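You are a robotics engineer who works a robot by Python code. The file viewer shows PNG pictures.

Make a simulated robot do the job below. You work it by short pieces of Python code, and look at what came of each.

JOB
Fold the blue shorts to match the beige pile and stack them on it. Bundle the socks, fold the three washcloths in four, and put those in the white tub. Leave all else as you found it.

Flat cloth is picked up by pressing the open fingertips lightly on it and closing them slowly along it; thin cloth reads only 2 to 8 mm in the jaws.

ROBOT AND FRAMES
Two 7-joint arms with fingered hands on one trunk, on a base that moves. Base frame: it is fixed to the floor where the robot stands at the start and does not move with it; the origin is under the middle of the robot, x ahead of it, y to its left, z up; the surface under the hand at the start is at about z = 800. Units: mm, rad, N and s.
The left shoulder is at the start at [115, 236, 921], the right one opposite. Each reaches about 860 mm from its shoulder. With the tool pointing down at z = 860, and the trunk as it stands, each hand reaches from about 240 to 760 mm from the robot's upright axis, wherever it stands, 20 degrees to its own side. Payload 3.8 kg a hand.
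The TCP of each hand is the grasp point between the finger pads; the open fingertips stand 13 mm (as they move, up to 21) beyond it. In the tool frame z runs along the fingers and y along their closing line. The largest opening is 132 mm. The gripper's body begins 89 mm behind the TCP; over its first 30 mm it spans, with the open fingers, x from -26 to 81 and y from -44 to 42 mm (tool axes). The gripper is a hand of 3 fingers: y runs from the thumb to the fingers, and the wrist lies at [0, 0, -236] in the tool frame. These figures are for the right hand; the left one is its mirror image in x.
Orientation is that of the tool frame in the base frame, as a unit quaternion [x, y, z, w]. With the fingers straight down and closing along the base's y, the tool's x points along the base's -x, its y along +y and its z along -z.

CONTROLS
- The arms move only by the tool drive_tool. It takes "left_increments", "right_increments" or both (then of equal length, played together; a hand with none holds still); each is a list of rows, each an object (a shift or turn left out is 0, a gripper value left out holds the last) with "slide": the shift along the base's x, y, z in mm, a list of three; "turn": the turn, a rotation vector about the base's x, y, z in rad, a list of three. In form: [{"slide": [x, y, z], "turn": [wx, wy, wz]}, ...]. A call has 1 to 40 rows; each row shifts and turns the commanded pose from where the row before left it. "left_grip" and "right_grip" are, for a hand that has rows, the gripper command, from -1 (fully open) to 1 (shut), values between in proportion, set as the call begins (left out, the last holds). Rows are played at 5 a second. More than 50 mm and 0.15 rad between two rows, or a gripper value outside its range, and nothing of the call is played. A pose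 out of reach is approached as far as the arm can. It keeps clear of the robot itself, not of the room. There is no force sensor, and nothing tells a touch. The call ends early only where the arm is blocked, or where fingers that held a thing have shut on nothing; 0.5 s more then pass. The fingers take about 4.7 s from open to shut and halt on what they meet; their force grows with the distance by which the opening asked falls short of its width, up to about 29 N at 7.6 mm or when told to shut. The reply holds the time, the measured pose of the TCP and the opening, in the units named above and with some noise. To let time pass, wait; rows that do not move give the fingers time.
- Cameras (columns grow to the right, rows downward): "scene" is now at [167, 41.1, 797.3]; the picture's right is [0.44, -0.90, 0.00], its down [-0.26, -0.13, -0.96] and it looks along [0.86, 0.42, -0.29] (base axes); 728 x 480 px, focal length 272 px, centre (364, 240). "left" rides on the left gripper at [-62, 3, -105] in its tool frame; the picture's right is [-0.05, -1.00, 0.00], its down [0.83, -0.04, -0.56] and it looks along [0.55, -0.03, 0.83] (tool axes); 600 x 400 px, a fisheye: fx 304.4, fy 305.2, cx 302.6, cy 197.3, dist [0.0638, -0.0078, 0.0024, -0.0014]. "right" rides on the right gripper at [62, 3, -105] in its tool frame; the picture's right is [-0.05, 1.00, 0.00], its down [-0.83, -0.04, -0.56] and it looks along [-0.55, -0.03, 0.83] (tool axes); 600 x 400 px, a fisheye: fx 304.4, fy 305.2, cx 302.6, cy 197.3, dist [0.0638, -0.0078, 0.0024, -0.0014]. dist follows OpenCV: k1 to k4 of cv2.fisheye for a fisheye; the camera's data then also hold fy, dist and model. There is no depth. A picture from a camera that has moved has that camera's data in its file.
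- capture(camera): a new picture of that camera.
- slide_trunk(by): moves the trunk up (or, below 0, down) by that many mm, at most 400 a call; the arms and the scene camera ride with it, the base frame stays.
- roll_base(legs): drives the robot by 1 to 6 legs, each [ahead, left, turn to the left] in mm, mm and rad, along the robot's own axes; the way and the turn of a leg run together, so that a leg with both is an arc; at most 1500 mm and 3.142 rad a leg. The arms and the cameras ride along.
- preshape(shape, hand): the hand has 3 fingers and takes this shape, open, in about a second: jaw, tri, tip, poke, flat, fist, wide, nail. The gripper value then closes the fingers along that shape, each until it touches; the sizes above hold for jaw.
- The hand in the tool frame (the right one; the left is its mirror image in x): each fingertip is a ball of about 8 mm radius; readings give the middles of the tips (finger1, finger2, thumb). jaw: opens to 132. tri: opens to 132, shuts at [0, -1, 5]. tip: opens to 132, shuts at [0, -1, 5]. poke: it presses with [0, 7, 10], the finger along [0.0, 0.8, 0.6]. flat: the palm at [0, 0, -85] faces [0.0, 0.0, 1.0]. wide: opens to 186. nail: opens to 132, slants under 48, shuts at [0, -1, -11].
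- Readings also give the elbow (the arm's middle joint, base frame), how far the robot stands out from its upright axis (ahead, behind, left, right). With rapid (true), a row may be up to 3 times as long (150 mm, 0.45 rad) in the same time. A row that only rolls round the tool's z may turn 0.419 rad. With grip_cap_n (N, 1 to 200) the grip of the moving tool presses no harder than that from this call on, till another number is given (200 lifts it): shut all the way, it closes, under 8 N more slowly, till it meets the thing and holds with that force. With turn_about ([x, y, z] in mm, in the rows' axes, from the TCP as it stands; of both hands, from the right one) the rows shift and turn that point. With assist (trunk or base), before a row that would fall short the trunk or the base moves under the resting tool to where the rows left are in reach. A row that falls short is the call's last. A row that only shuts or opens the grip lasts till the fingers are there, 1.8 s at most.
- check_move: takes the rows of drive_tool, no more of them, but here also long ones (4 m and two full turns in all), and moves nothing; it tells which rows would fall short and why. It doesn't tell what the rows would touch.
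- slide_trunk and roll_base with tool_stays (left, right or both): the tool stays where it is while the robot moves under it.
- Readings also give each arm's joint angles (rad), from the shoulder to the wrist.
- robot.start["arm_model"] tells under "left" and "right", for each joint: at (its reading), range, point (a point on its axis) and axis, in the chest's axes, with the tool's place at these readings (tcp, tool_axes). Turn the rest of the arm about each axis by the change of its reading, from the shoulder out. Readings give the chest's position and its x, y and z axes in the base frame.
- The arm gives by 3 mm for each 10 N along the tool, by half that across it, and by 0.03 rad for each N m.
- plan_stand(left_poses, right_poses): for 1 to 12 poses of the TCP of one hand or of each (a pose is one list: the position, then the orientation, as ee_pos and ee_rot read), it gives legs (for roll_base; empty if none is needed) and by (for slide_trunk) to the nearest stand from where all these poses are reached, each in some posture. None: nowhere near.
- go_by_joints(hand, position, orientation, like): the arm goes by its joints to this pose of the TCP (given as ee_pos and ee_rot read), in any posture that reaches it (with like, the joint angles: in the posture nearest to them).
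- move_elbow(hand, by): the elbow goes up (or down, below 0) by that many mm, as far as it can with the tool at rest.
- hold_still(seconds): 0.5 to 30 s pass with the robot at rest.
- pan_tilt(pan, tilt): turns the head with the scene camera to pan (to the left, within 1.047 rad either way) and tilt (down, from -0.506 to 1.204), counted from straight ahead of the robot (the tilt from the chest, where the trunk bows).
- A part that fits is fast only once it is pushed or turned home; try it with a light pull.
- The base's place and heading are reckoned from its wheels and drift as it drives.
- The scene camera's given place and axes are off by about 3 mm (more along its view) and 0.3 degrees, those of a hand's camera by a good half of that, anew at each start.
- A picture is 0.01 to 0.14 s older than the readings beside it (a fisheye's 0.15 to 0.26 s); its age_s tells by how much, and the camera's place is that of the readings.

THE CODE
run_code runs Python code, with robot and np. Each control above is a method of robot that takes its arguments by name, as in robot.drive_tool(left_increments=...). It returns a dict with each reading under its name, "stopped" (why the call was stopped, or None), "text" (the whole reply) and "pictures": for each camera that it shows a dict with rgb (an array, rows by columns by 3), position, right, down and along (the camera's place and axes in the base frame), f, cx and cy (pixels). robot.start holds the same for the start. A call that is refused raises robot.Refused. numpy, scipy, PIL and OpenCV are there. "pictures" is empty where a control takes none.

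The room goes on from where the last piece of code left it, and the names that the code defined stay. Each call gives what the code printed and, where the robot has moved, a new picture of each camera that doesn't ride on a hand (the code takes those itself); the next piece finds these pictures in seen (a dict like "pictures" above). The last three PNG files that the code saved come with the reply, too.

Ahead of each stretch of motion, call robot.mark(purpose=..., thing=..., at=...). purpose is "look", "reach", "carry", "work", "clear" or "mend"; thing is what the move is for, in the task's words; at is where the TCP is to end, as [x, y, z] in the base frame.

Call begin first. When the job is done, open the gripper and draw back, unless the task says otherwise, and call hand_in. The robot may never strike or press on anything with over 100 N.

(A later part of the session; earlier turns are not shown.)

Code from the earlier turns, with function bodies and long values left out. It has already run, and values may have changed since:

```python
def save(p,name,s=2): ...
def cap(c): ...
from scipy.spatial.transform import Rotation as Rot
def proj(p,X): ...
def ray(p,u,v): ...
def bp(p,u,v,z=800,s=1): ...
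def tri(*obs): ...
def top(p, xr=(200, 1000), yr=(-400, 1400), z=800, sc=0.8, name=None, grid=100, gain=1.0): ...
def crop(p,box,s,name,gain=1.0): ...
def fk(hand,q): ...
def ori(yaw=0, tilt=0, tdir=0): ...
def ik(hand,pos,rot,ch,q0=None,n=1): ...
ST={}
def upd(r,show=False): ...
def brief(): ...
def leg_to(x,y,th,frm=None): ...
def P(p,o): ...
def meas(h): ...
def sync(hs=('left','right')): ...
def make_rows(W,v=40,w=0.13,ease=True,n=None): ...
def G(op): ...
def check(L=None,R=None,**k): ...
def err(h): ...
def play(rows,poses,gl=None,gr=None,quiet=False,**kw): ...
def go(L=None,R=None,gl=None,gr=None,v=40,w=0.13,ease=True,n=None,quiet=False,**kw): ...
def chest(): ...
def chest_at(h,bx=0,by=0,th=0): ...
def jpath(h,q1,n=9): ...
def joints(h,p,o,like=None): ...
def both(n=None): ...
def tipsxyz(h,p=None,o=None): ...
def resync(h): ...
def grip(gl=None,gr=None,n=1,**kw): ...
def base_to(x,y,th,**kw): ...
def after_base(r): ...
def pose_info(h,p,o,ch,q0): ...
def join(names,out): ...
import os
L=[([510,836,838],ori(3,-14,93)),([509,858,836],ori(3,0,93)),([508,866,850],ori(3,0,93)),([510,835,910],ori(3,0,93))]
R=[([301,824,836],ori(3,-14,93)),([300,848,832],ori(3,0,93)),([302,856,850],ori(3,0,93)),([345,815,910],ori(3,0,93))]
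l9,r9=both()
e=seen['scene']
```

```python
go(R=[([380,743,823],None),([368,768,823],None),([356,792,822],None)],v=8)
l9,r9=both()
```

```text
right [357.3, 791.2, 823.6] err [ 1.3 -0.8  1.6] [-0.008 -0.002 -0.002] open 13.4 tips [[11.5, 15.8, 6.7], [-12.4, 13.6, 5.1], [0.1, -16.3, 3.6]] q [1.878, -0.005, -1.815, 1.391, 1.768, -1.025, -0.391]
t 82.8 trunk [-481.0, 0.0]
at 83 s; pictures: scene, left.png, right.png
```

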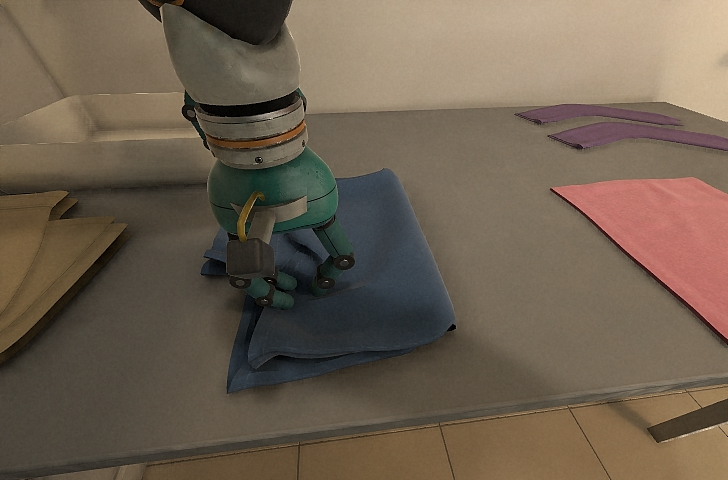

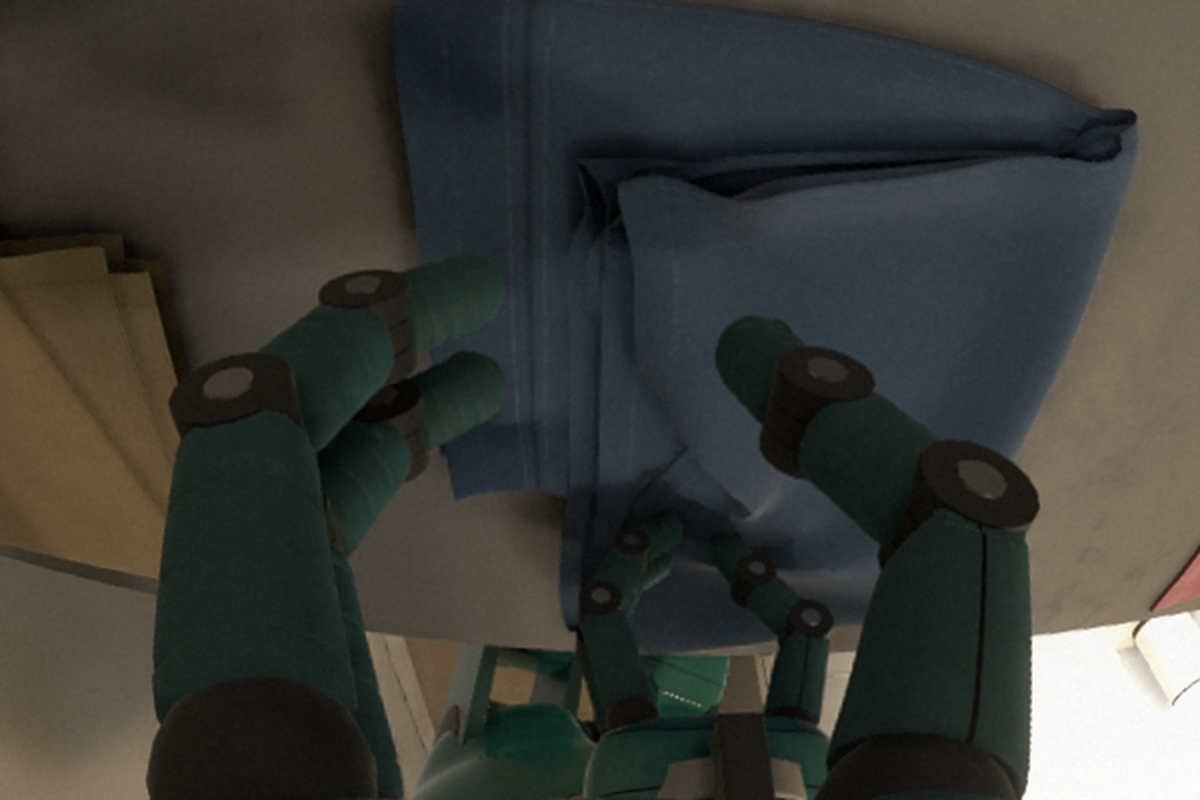

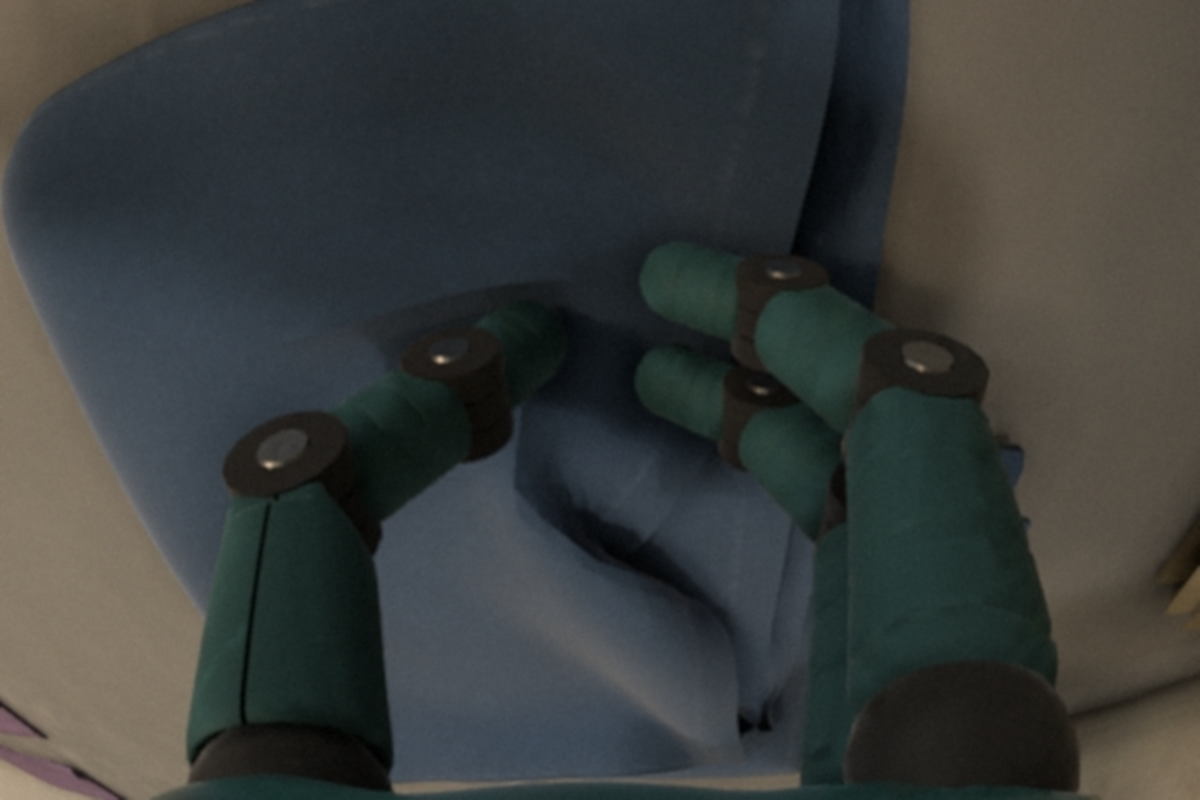

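```python
go(R=[([343,803,822],None),([343,800,850],None)],v=8,quiet=True)
robot.mark(purpose="reach", thing="folded blue shorts", at=[515,672,880])
oF=ori(3,9,93)
L=[([513,760,915],ori(3,4,93)),([516,672,885],oF)]
R=[([347,750,895],ori(3,4,93)),([352,664,885],oF)]
go(L=L,R=R,gl=56,gr=56,v=28)
l9,r9=both()
top(l9,xr=(400,640),yr=(580,780),z=814,sc=2.6,grid=20,name='t1',gain=1.9)
top(r9,xr=(250,490),yr=(580,780),z=814,sc=2.6,grid=20,name='t2',gain=1.9)
join(['t1','t2'],'j'); os.remove('t1.png'); os.remove('t2.png')
```

```text
left [515.5, 672.1, 884.8] err [-0.5  0.1 -0.2] [-0.001  0.004  0.002] open 54.7 tips [[-12.4, 35.6, 5.6], [12.0, 35.5, 4.8], [0.3, -37.3, 4.2]] q [1.747, 0.649, -1.792, 1.314, -1.302, 1.302, -0.113]
right [351.6, 664.5, 884.7] err [-0.4  0.5 -0.3] [-0.007 -0.002  0.002] open 55.2 tips [[11.9, 36.3, 6.2], [-11.8, 36.0, 5.8], [1.3, -37.1, 4.5]] q [1.841, 0.504, -1.763, 1.737, 1.799, -0.965, -0.602]
t 87.0 trunk [-481.0, 0.0]
at 87 s; pictures: scene, left.png, right.png, j.png
```

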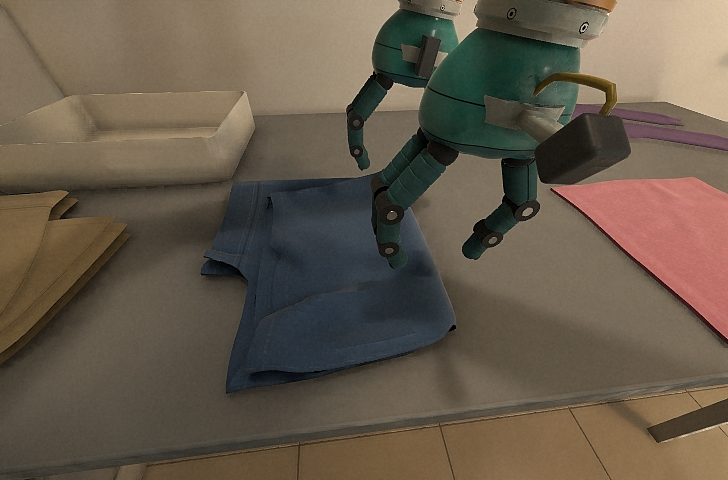

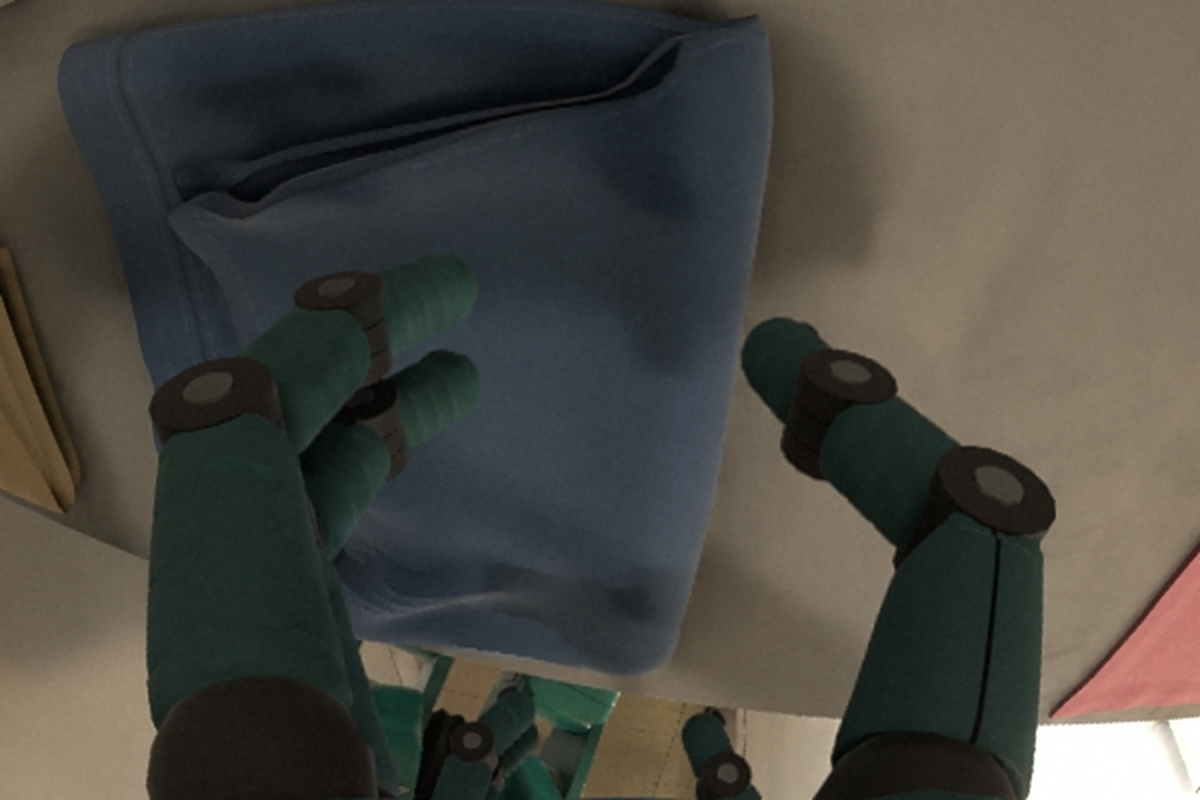

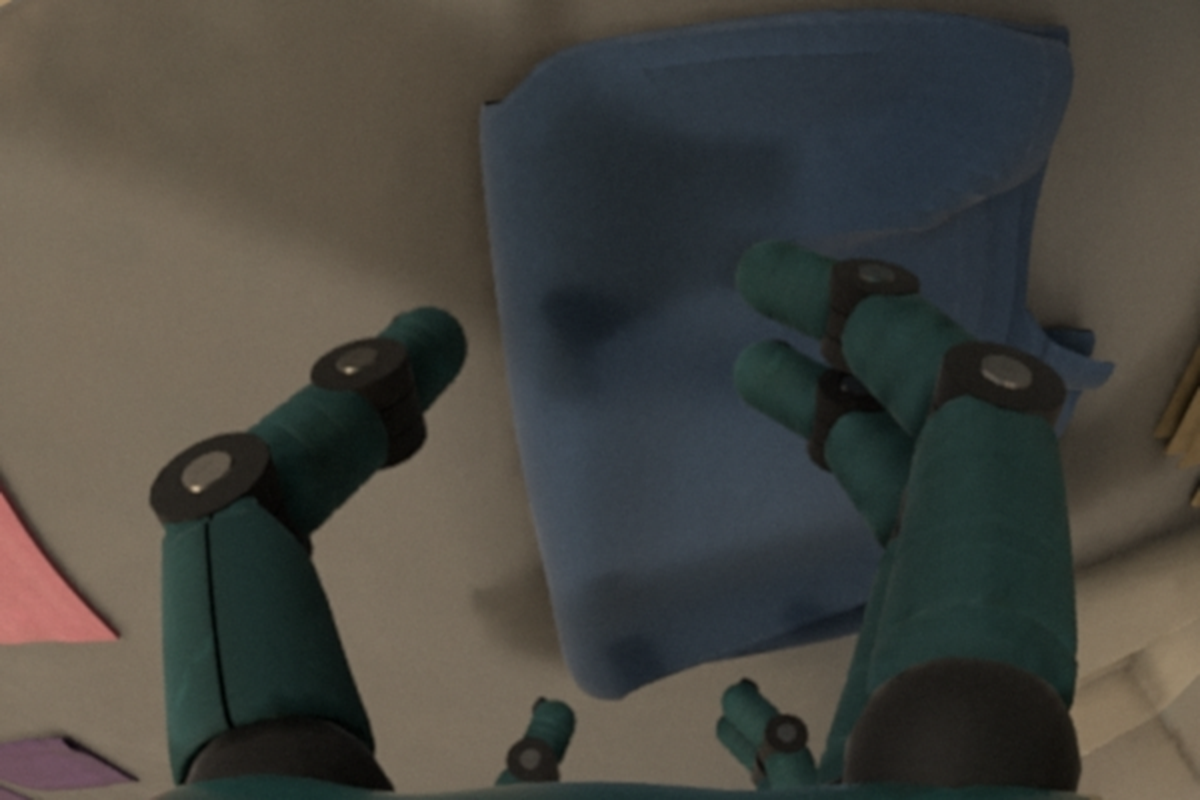

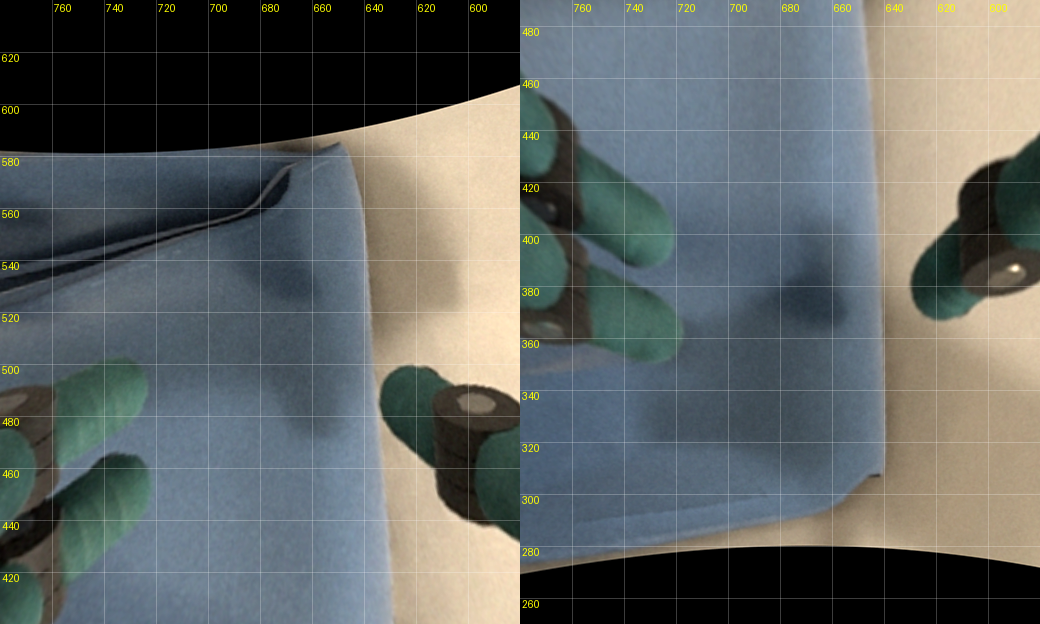

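```python
go(L=[([517,661,845],None),([517,661,819.5],None)],R=[([350,664,845],None),([350,664,819.5],None)],v=12)
l9,r9=both()
```

```text
left [517.1, 660.9, 822.4] err [ 0.1 -0.1  2.9] [-0.007 -0.001  0.006] open 55.2 tips [[-12.4, 35.6, 5.6], [12.0, 35.5, 4.8], [0.5, -35.9, 4.2]] q [1.637, 0.539, -1.819, 1.173, -1.342, 1.225, -0.143]
right [350.0, 664.9, 822.1] err [0.  0.9 2.6] [-0.009 -0.004 -0.001] open 55.2 tips [[11.9, 36.3, 6.2], [-11.8, 36.0, 5.8], [1.3, -37.1, 4.5]] q [1.749, 0.426, -1.847, 1.662, 1.714, -0.874, -0.592]
t 89.1 trunk [-481.0, 0.0]
at 89 s; pictures: scene, left.png, right.png
```

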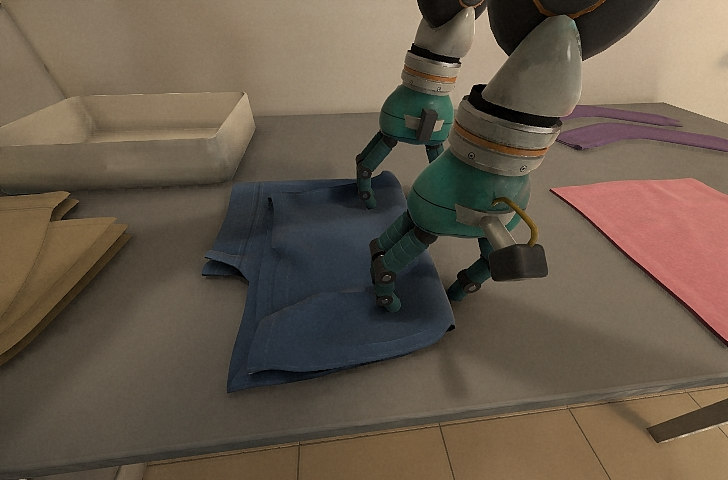

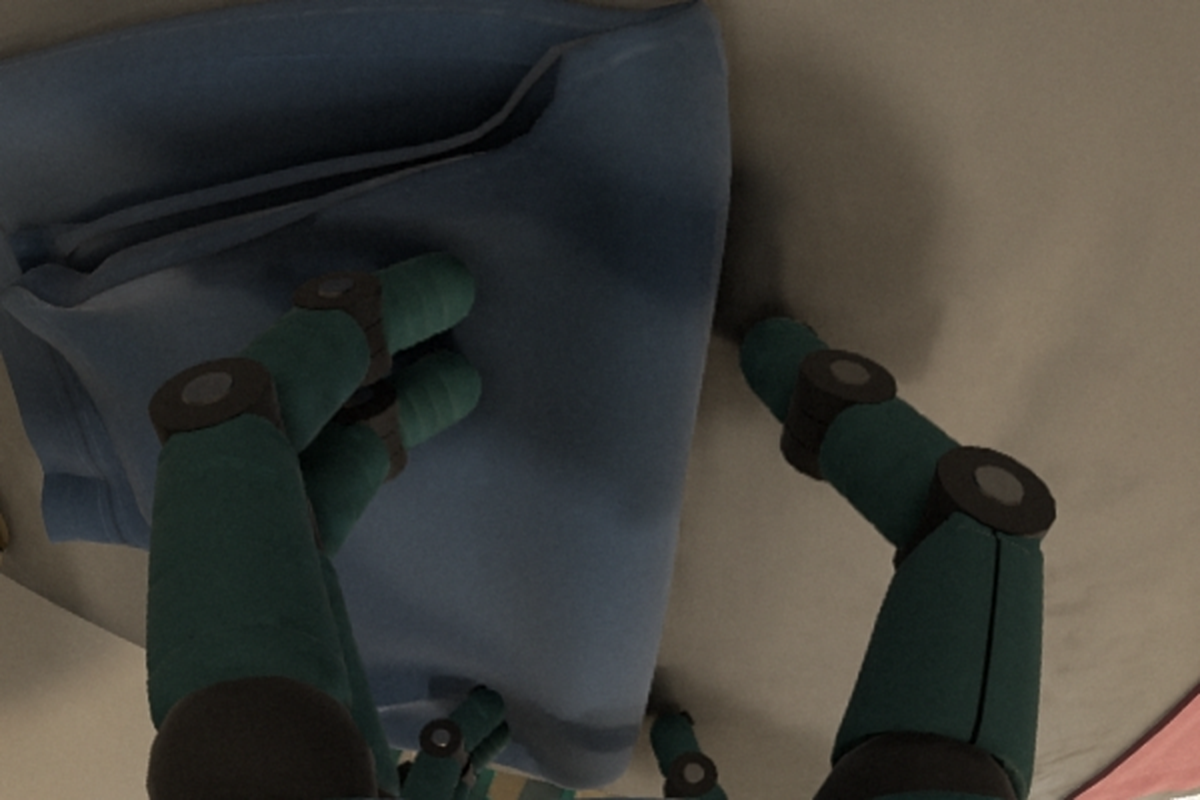

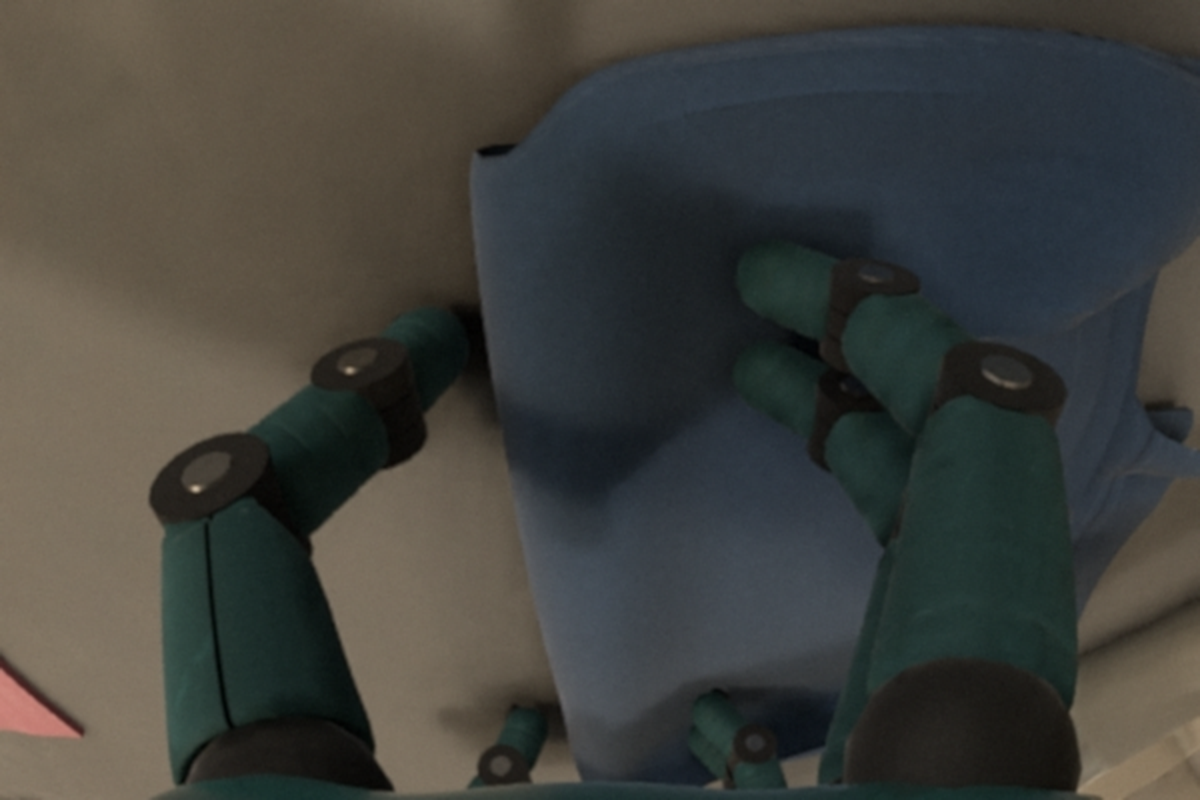

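```python
robot.mark(purpose="work", thing="grip the folded blue shorts", at=[516,686,819])
oF1=ori(3,14,93); oF2=ori(3,23,93)
go(L=[([516,675,819.5],oF1),([515,686,819],oF2)],R=[([349,678,819.5],oF1),([349,689,819],oF2)],gl=0,gr=0,n=10,ease=False,w=0.03,v=3,quiet=True)
grip(0,0)
l9,r9=both()
```

```text
left [513.5, 685.3, 823.5] err [-1.5 -0.7  4.5] [-0.007 -0.003  0.   ] open 7.7 [[-12.6, 3.2, 4.6], [12.2, 0.7, 5.0], [0.6, -18.5, 3.1]]
right [350.0, 690.7, 825.6] err [1.  1.7 6.6] [-0.006 -0.009 -0.001] open 14.2 [[12.5, 2.4, 4.1], [-12.3, 3.1, 3.7], [0.0, -22.1, 2.1]]
t 92.4
at 92 s; pictures: scene, left.png, right.png
```

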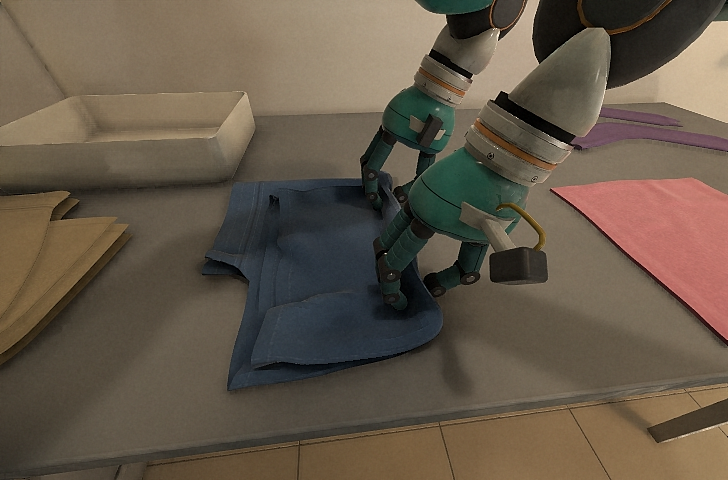

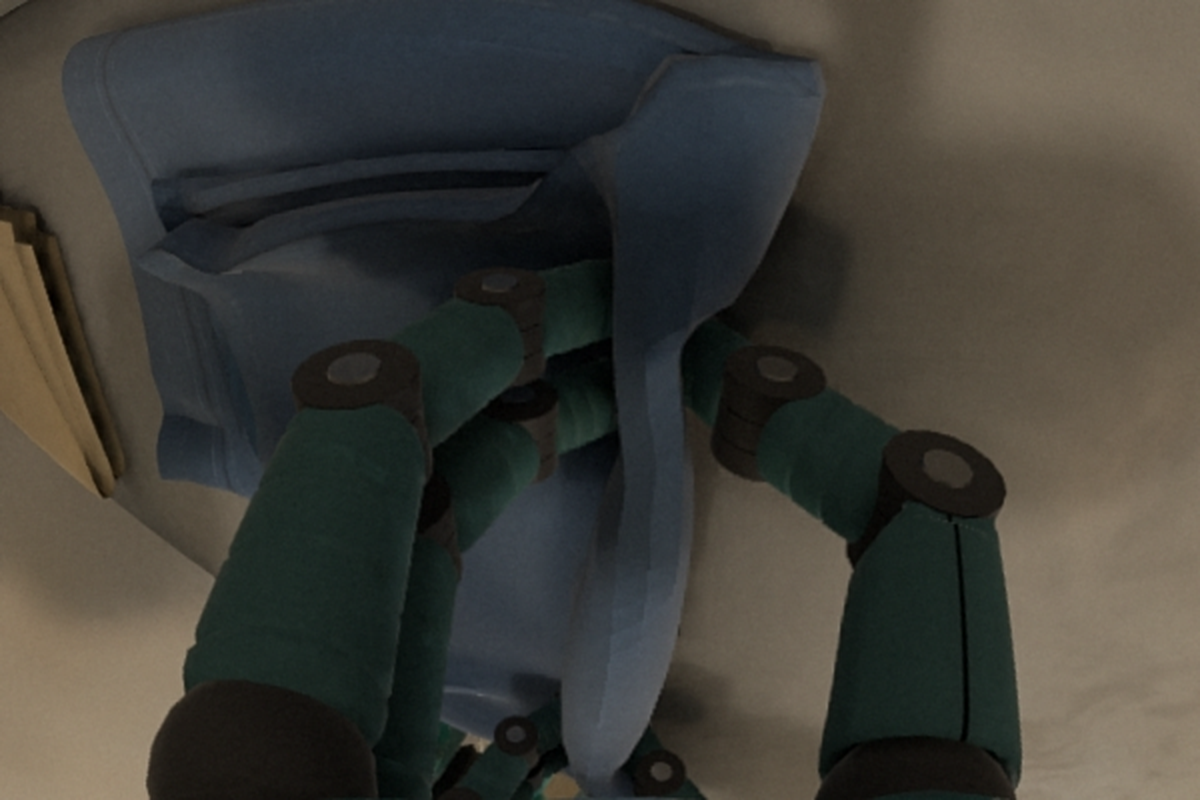

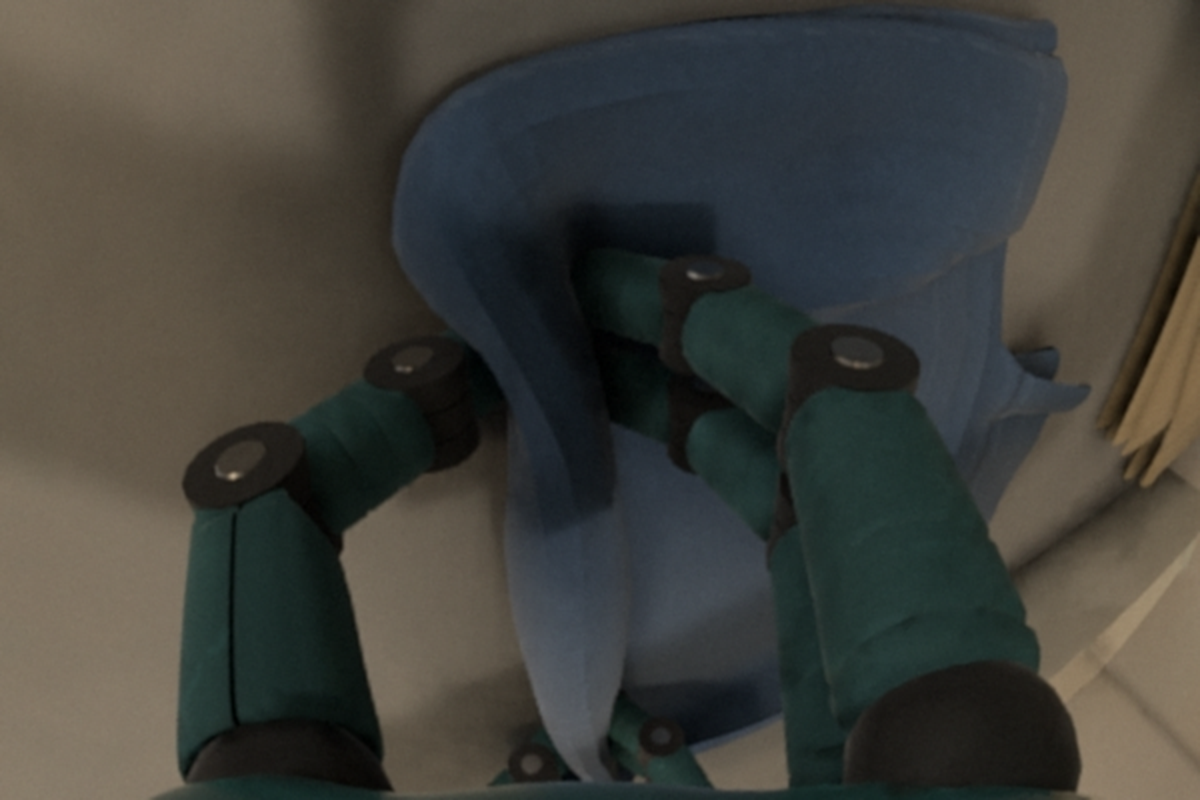

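```python
robot.mark(purpose="carry", thing="folded blue shorts to the beige pile", at=[490,790,1120])
L=[([514,695,850],ori(3,20,93)),([505,765,960],ori(3,8,93)),([495,800,1050],ori(3,0,93)),([492,800,1115],ori(3,0,93))]
R=[([349,698,850],ori(3,20,93)),([339,763,960],ori(3,8,93)),([329,795,1050],ori(3,0,93)),([326,795,1115],ori(3,0,93))]
r=check(L=L,R=R,v=22)
if 'every row is in reach' in r['text']:
    go(L=L,R=R,v=22); l9,r9=both()
```

```text
17 rows: every row is in reach
left fingertips at the last pose, as now bent (base frame): [[504.0, 804.0, 1110.0], [480.0, 801.0, 1110.0], [493.0, 782.0, 1112.0]]
right fingertips at the last pose, as now bent (base frame): [[314.0, 796.0, 1111.0], [338.0, 799.0, 1111.0], [327.0, 774.0, 1113.0]]
left [492.7, 799.7, 1115.2] err [ 0.7 -0.3  0.2] [ 0.004  0.    -0.002] open 7.7 tips [[-12.1, 2.8, 4.1], [12.2, 0.7, 5.0], [-0.5, -19.0, 1.9]] q [2.101, 1.283, -1.677, 1.803, -1.103, 1.52, -0.173]
right [326.2, 796.1, 1114.8] err [ 0.2  1.1 -0.2] [-0.     0.004  0.004] open 12.0 tips [[12.4, 0.5, 3.8], [-12.2, 0.2, 3.7], [0.0, -23.3, 1.9]] q [2.304, 0.305, -1.433, 1.527, 2.166, -1.419, -0.447]
t 96.9 trunk [-481.0, 0.0]
at 97 s; pictures: scene, left.png, right.png
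```

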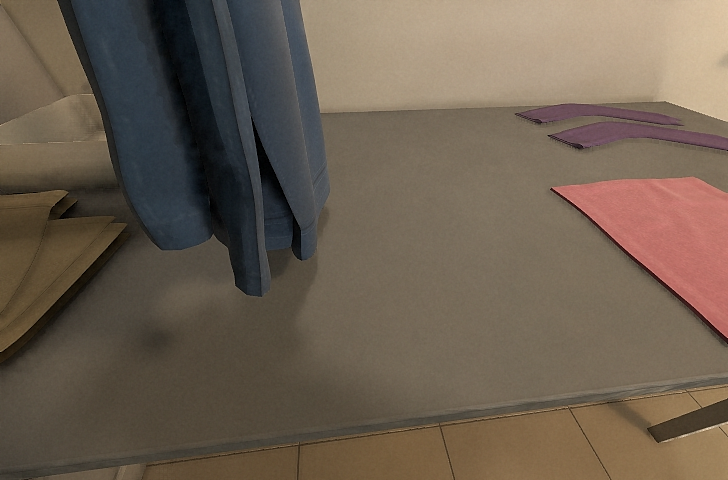

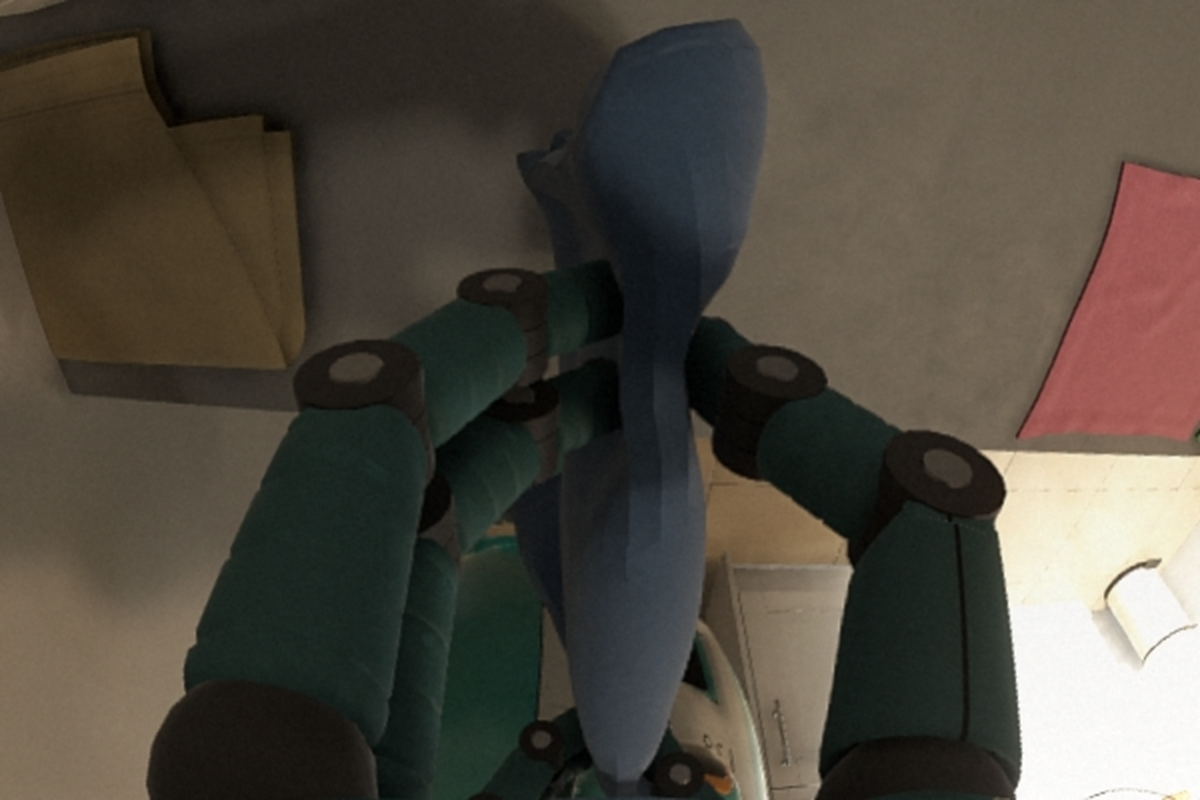

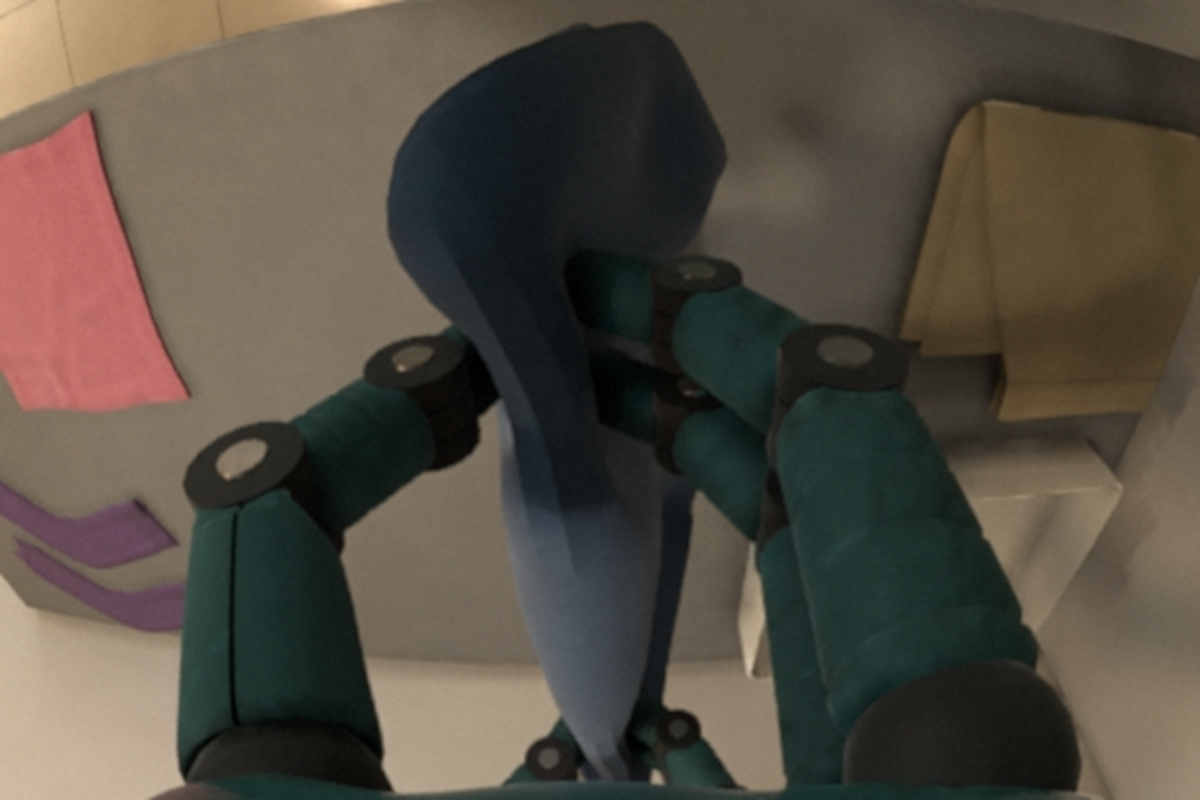

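```python
e=seen['scene']; print(e['position'])
def bpx(p,u,v,ax,val,s=1):
    u=(u+.5)/s-.5; v=(v+.5)/s-.5; d=ray(p,u,v); return (p['position']+d*(val-p['position'][ax])/d[ax]).round(1)
for uv in [(255,296),(305,260),(165,250),(328,200)]: print(uv,[bpx(e,*uv,0,x) for x in (270,320,370,420)])
crop(e,(40,0,360,320),3,'c1',2.0)
print('pile L cam',[bp(l9,*uv,832,2).round() for uv in [(284,368),(57,357),(138,36)]],'R cam',[bp(r9,*uv,832,2).round() for uv in [(984,102),(998,418),(1143,410)]])
print('wall/table corner',bp(l9,70,392,804,2).round())
qL=ST['left_joint angles'];qR=ST['right_joint angles']
ch=chest_at(260,40,780,0.8)
for x,z,t in [(545,1065,35),(440,950,35),(345,850,35)]:
    pose_info('left',[x,1238,z],ori(92,t,2),ch,qL); pose_info('right',[x+6,1072,z],ori(92,t,2),ch,qR)
```

```text
[ 183.   730.9 1047.9]
(255, 296) [array([270. , 781.8, 930.5]), array([320. , 811.1, 863.1]), array([370. , 840.4, 795.6]), array([420. , 869.7, 728.1])]
(305, 260) [array([270. , 752.4, 955.8]), array([320. , 764.8, 902.9]), array([370. , 777.1, 850. ]), array([420. , 789.5, 797.1])]
(165, 250) [array([270. , 809.9, 966.1]), array([320. , 855.2, 919.1]), array([370. , 900.6, 872.1]), array([420. , 946. , 825.1])]
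(328, 200) [array([270. , 738.9, 988.4]), array([320. , 743.5, 954.2]), array([370. , 748.2, 920.1]), array([420. , 752.8, 885.9])]
pile L cam [array([ 294., 1040.,  832.]), array([ 284., 1301.,  832.]), array([ 555., 1127.,  832.])] R cam [array([ 285., 1047.,  832.]), array([ 542., 1144.,  832.]), array([ 534., 1331.,  832.])]
wall/table corner [ 222. 1337.  804.]
left [545, 1238, 1065] e 0 q [ 1.88  0.46 -1.6   0.84 -1.18  0.89 -0.05] elbow [ 115. 1184. 1268.] wrist [ 410. 1233. 1259.] d 590
right [551, 1072, 1065] e 0 q [ 2.12  0.76 -1.89  1.59  1.51 -1.4  -1.16] elbow [ 468.  789. 1354.] wrist [ 415. 1067. 1259.] d 477
left [440, 1238, 950] e 0 q [ 1.67  0.79 -1.61  1.47 -1.62  0.68  0.34] elbow [  19. 1258. 1227.] wrist [ 305. 1233. 1144.] d 500
right [446, 1072, 950] e 0 q [ 2.02  0.52 -1.92  1.74  1.41 -1.38 -0.74] elbow [ 441.  853. 1306.] wrist [ 311. 1067. 1144.] d 446
left [345, 1238, 850] e 0 q [ 1.35  0.96 -1.52  1.73 -2.02  0.63  0.51] elbow [ -63. 1281. 1158.] wrist [ 210. 1233. 1044.] d 448
right [351, 1072, 850] e 0 q [ 1.85  0.23 -1.92  1.66  1.31 -1.42 -0.49] elbow [ 393.  910. 1226.] wrist [ 216. 1067. 1044.] d 462
at 97 s; pictures: c1.png
```

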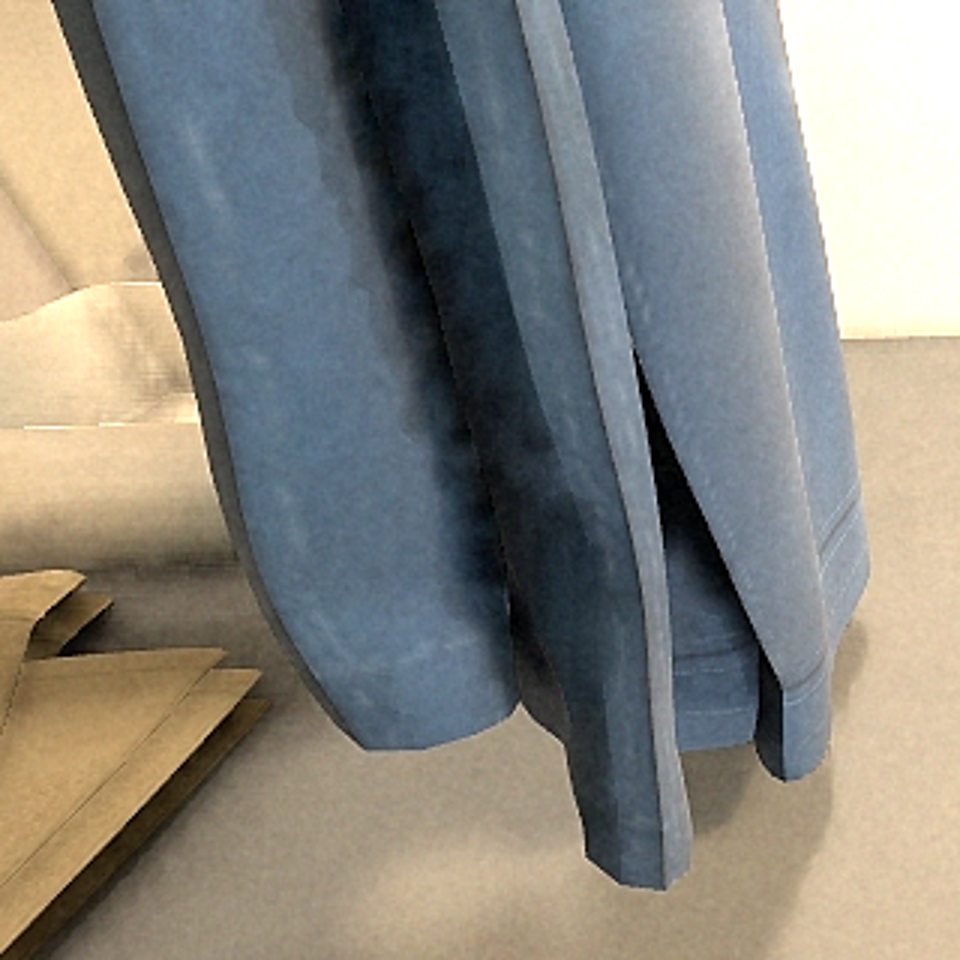

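```python
robot.mark(purpose="carry", thing="folded blue shorts to the beige pile", at=[545,1238,1070])
base_to(0,780,0.1,tool_stays='both')
```

```text
left [491.8, 797.9, 1115.3] [-0.024, 1.0, 0.001, -0.002] open 7.4 q [2.091, 0.469, -1.545, 1.096, -1.089, 1.581, -0.59] elbow [294.1, 1020.9, 1336.0]
right [325.5, 794.6, 1114.8] [-0.026, 1.0, 0.001, -0.001] open 12.0 q [2.251, 0.824, -1.581, 1.937, 2.162, -1.351, -0.058] elbow [299.9, 500.1, 1399.9]
t 102.6 base [-2.4, 776.3, 0.099] trunk [-482.0, -1.0]
at 103 s; pictures: scene
```

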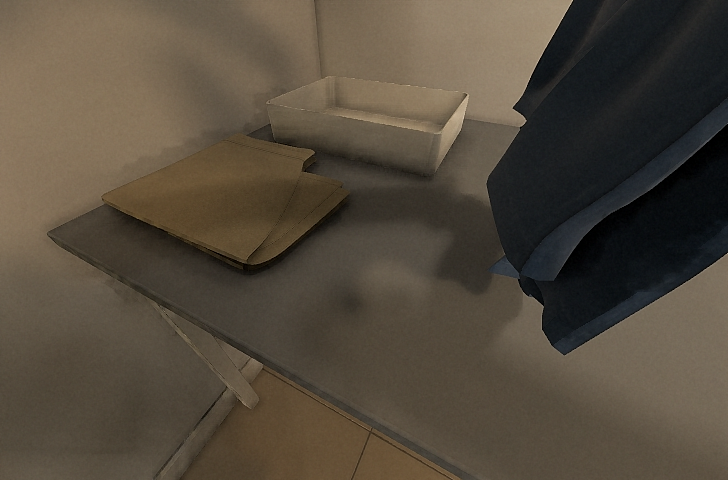

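```python
def ride(P,x,y,th):
    bx,by,bt=ST['robot x, y, heading']; P=np.array(P,float); d=Rot.from_euler('z',th-bt).apply(P-[bx,by,0]); return (d+[x,y,0]).round()
for k in ['left_ee_pos','right_ee_pos','left_elbow','right_elbow']: print(k,ride(ST[k],40,768,0.8))
ok=ride(ST['left_elbow'],40,768,0.8)[1]<1270
if ok:
    base_to(40,768,0.8)
    upd(robot.pan_tilt(pan=0.05,tilt=0.5))
    l9,r9=both()
```

```text
left_ee_pos [ 404. 1103. 1115.]
right_ee_pos [ 279.  993. 1115.]
left_elbow [ 109. 1146. 1336.]
right_elbow [ 449.  752. 1400.]
left [409.2, 1101.8, 1114.7] [-0.363, 0.932, -0.001, -0.002] open 7.4 q [2.089, 0.469, -1.545, 1.096, -1.089, 1.58, -0.592] elbow [114.1, 1145.9, 1336.0]
right [283.7, 992.9, 1114.3] [-0.364, 0.931, 0.0, -0.001] open 11.0 q [2.251, 0.824, -1.581, 1.937, 2.162, -1.351, -0.056] elbow [452.0, 750.1, 1399.9]
t 106.8 base [43.7, 771.7, 0.796] trunk [-482.0, -1.0]
at 108 s; pictures: scene, left.png, right.png
```

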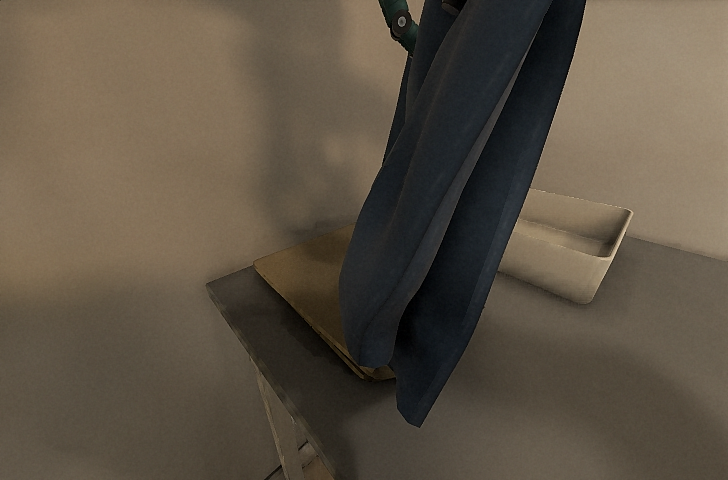

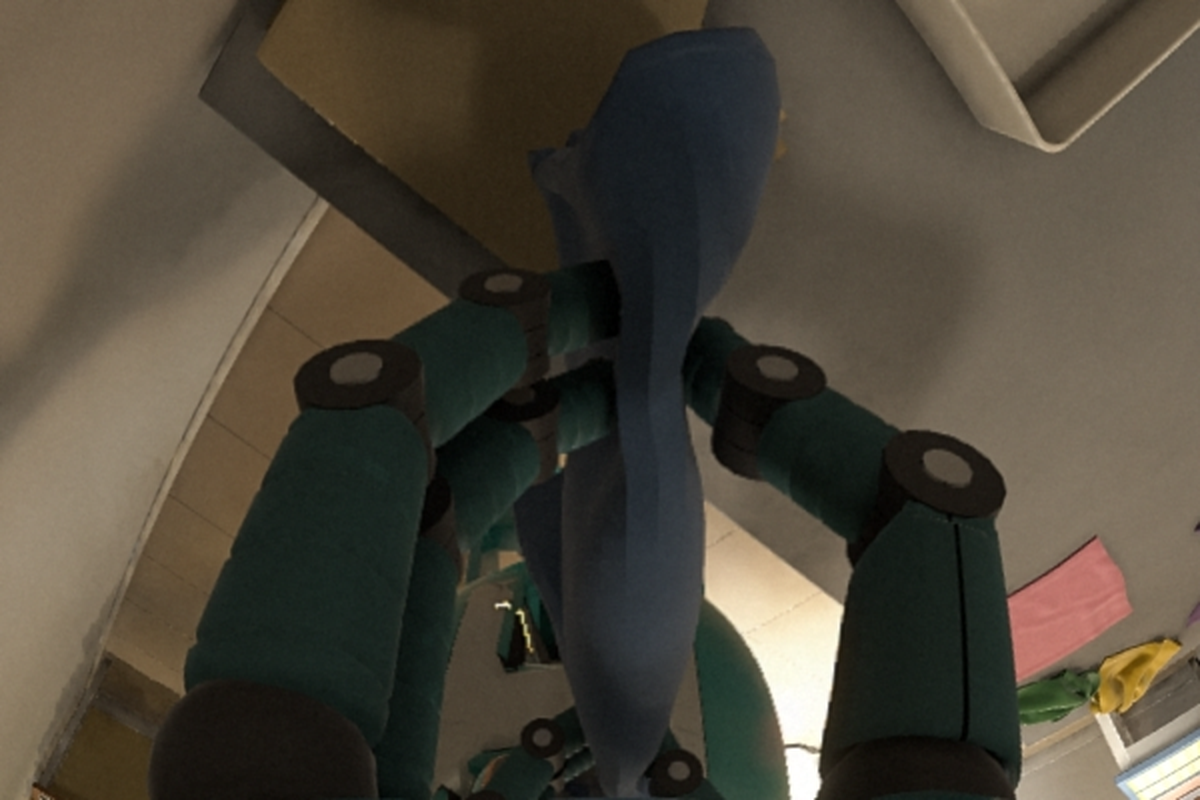

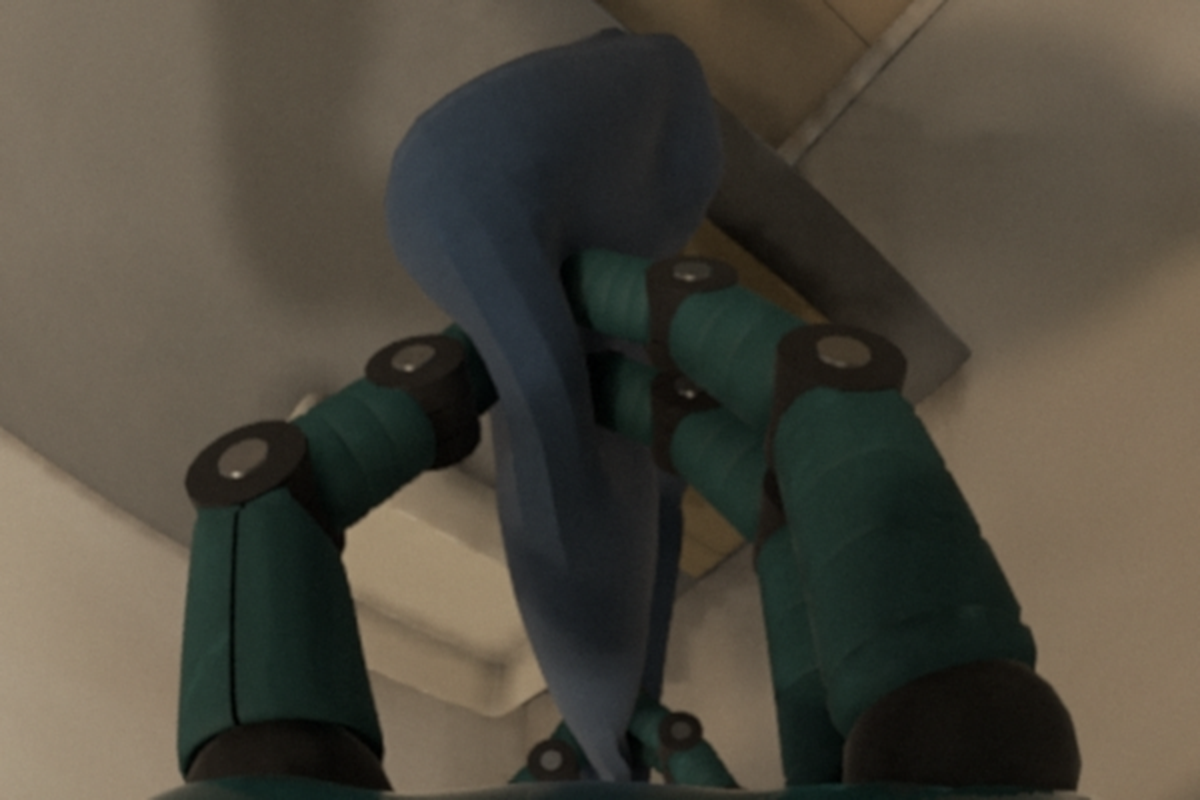

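```python
e=seen['scene']
print('pile corner',bp(l9,259,58,832,2).round(),bp(e,253,262,832).round(),tri((l9,259,58,2),(e,253,262)))
print('table corner',bp(l9,200,95,804,2).round(),bp(e,206,285,804).round(),bp(r9,970,353,804,2).round())
print('tub corner',bp(l9,1050,152,893,2).round(),bp(e,611,258,893).round())
def pair(c,yaw,t,half=83,tdir=None):
    c=np.array(c,float); u=np.array([np.cos(np.radians(yaw)),np.sin(np.radians(yaw)),0]); o=ori(yaw,t,yaw-90 if tdir is None else tdir)
    return (c+half*u,o),(c-half*u,o)
W=[pair([420,1095,1115],62,8),pair([495,1140,1108],84,20),pair([535,1152,1085],92,30)]
L=[w[0] for w in W];R=[w[1] for w in W]
r=check(L=L,R=R,v=18,w=0.07)
```

```text
pile corner [ 293. 1300.  832.] [ 287. 1310.  832.] (array([ 288.9, 1302.8,  832.5]), [4.8, 4.8])
table corner [ 230. 1336.  804.] [ 218. 1340.  804.] [ 212. 1343.  804.]
tub corner [613. 926. 893.] [592. 928. 893.]
17 rows: every row is in reach
left fingertips at the last pose, as now bent (base frame): [[531.0, 1247.0, 1080.0], [533.0, 1223.0, 1080.0], [548.0, 1236.0, 1091.0]]
right fingertips at the last pose, as now bent (base frame): [[541.0, 1057.0, 1082.0], [539.0, 1081.0, 1082.0], [558.0, 1069.0, 1095.0]]
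at 110 s; pictures: scene
```

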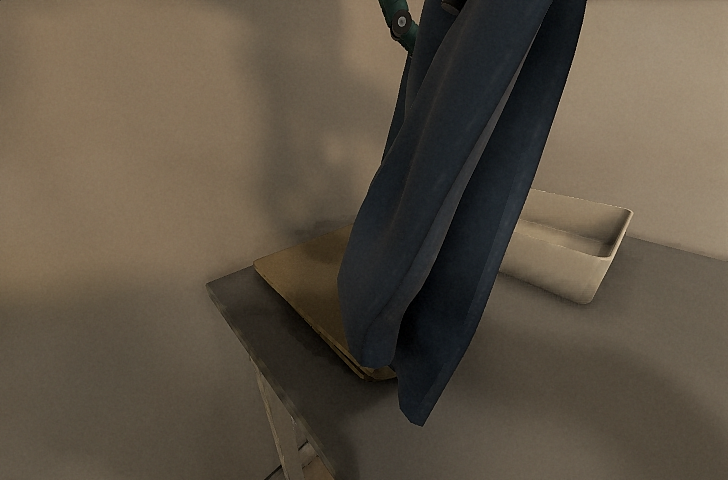

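```python
W=[pair([415,1095,1115],62,8),pair([487,1140,1108],84,20),pair([525,1150,1085],92,28)]
go(L=[w[0] for w in W],R=[w[1] for w in W],v=18,w=0.07); print(ST['left_elbow'])
l9,r9=both(); crop(cap('scene'),(200,60,660,400),3,'c1',1.9)
```

```text
left [522.2, 1230.9, 1088.5] err [ 0.1 -2.   3.5] [ 0.004  0.001 -0.003] open 7.4 tips [[-11.8, 2.1, 4.4], [12.8, -0.1, 5.2], [-0.9, -18.2, 2.7]] q [1.923, 0.461, -1.567, 0.777, -1.162, 1.094, -0.084]
right [527.3, 1067.6, 1088.0] err [-0.6  0.5  3. ] [ 0.003 -0.001  0.007] open 10.3 tips [[12.4, -2.6, 3.2], [-12.4, -0.8, 4.1], [-0.2, -22.9, 3.3]] q [2.091, 0.77, -1.747, 1.534, 1.599, -1.475, -1.253]
t 113.4 trunk [-482.0, -1.0]
[117.9, 1167.9, 1283.0]
at 115 s; pictures: scene, left.png, right.png, c1.png
```

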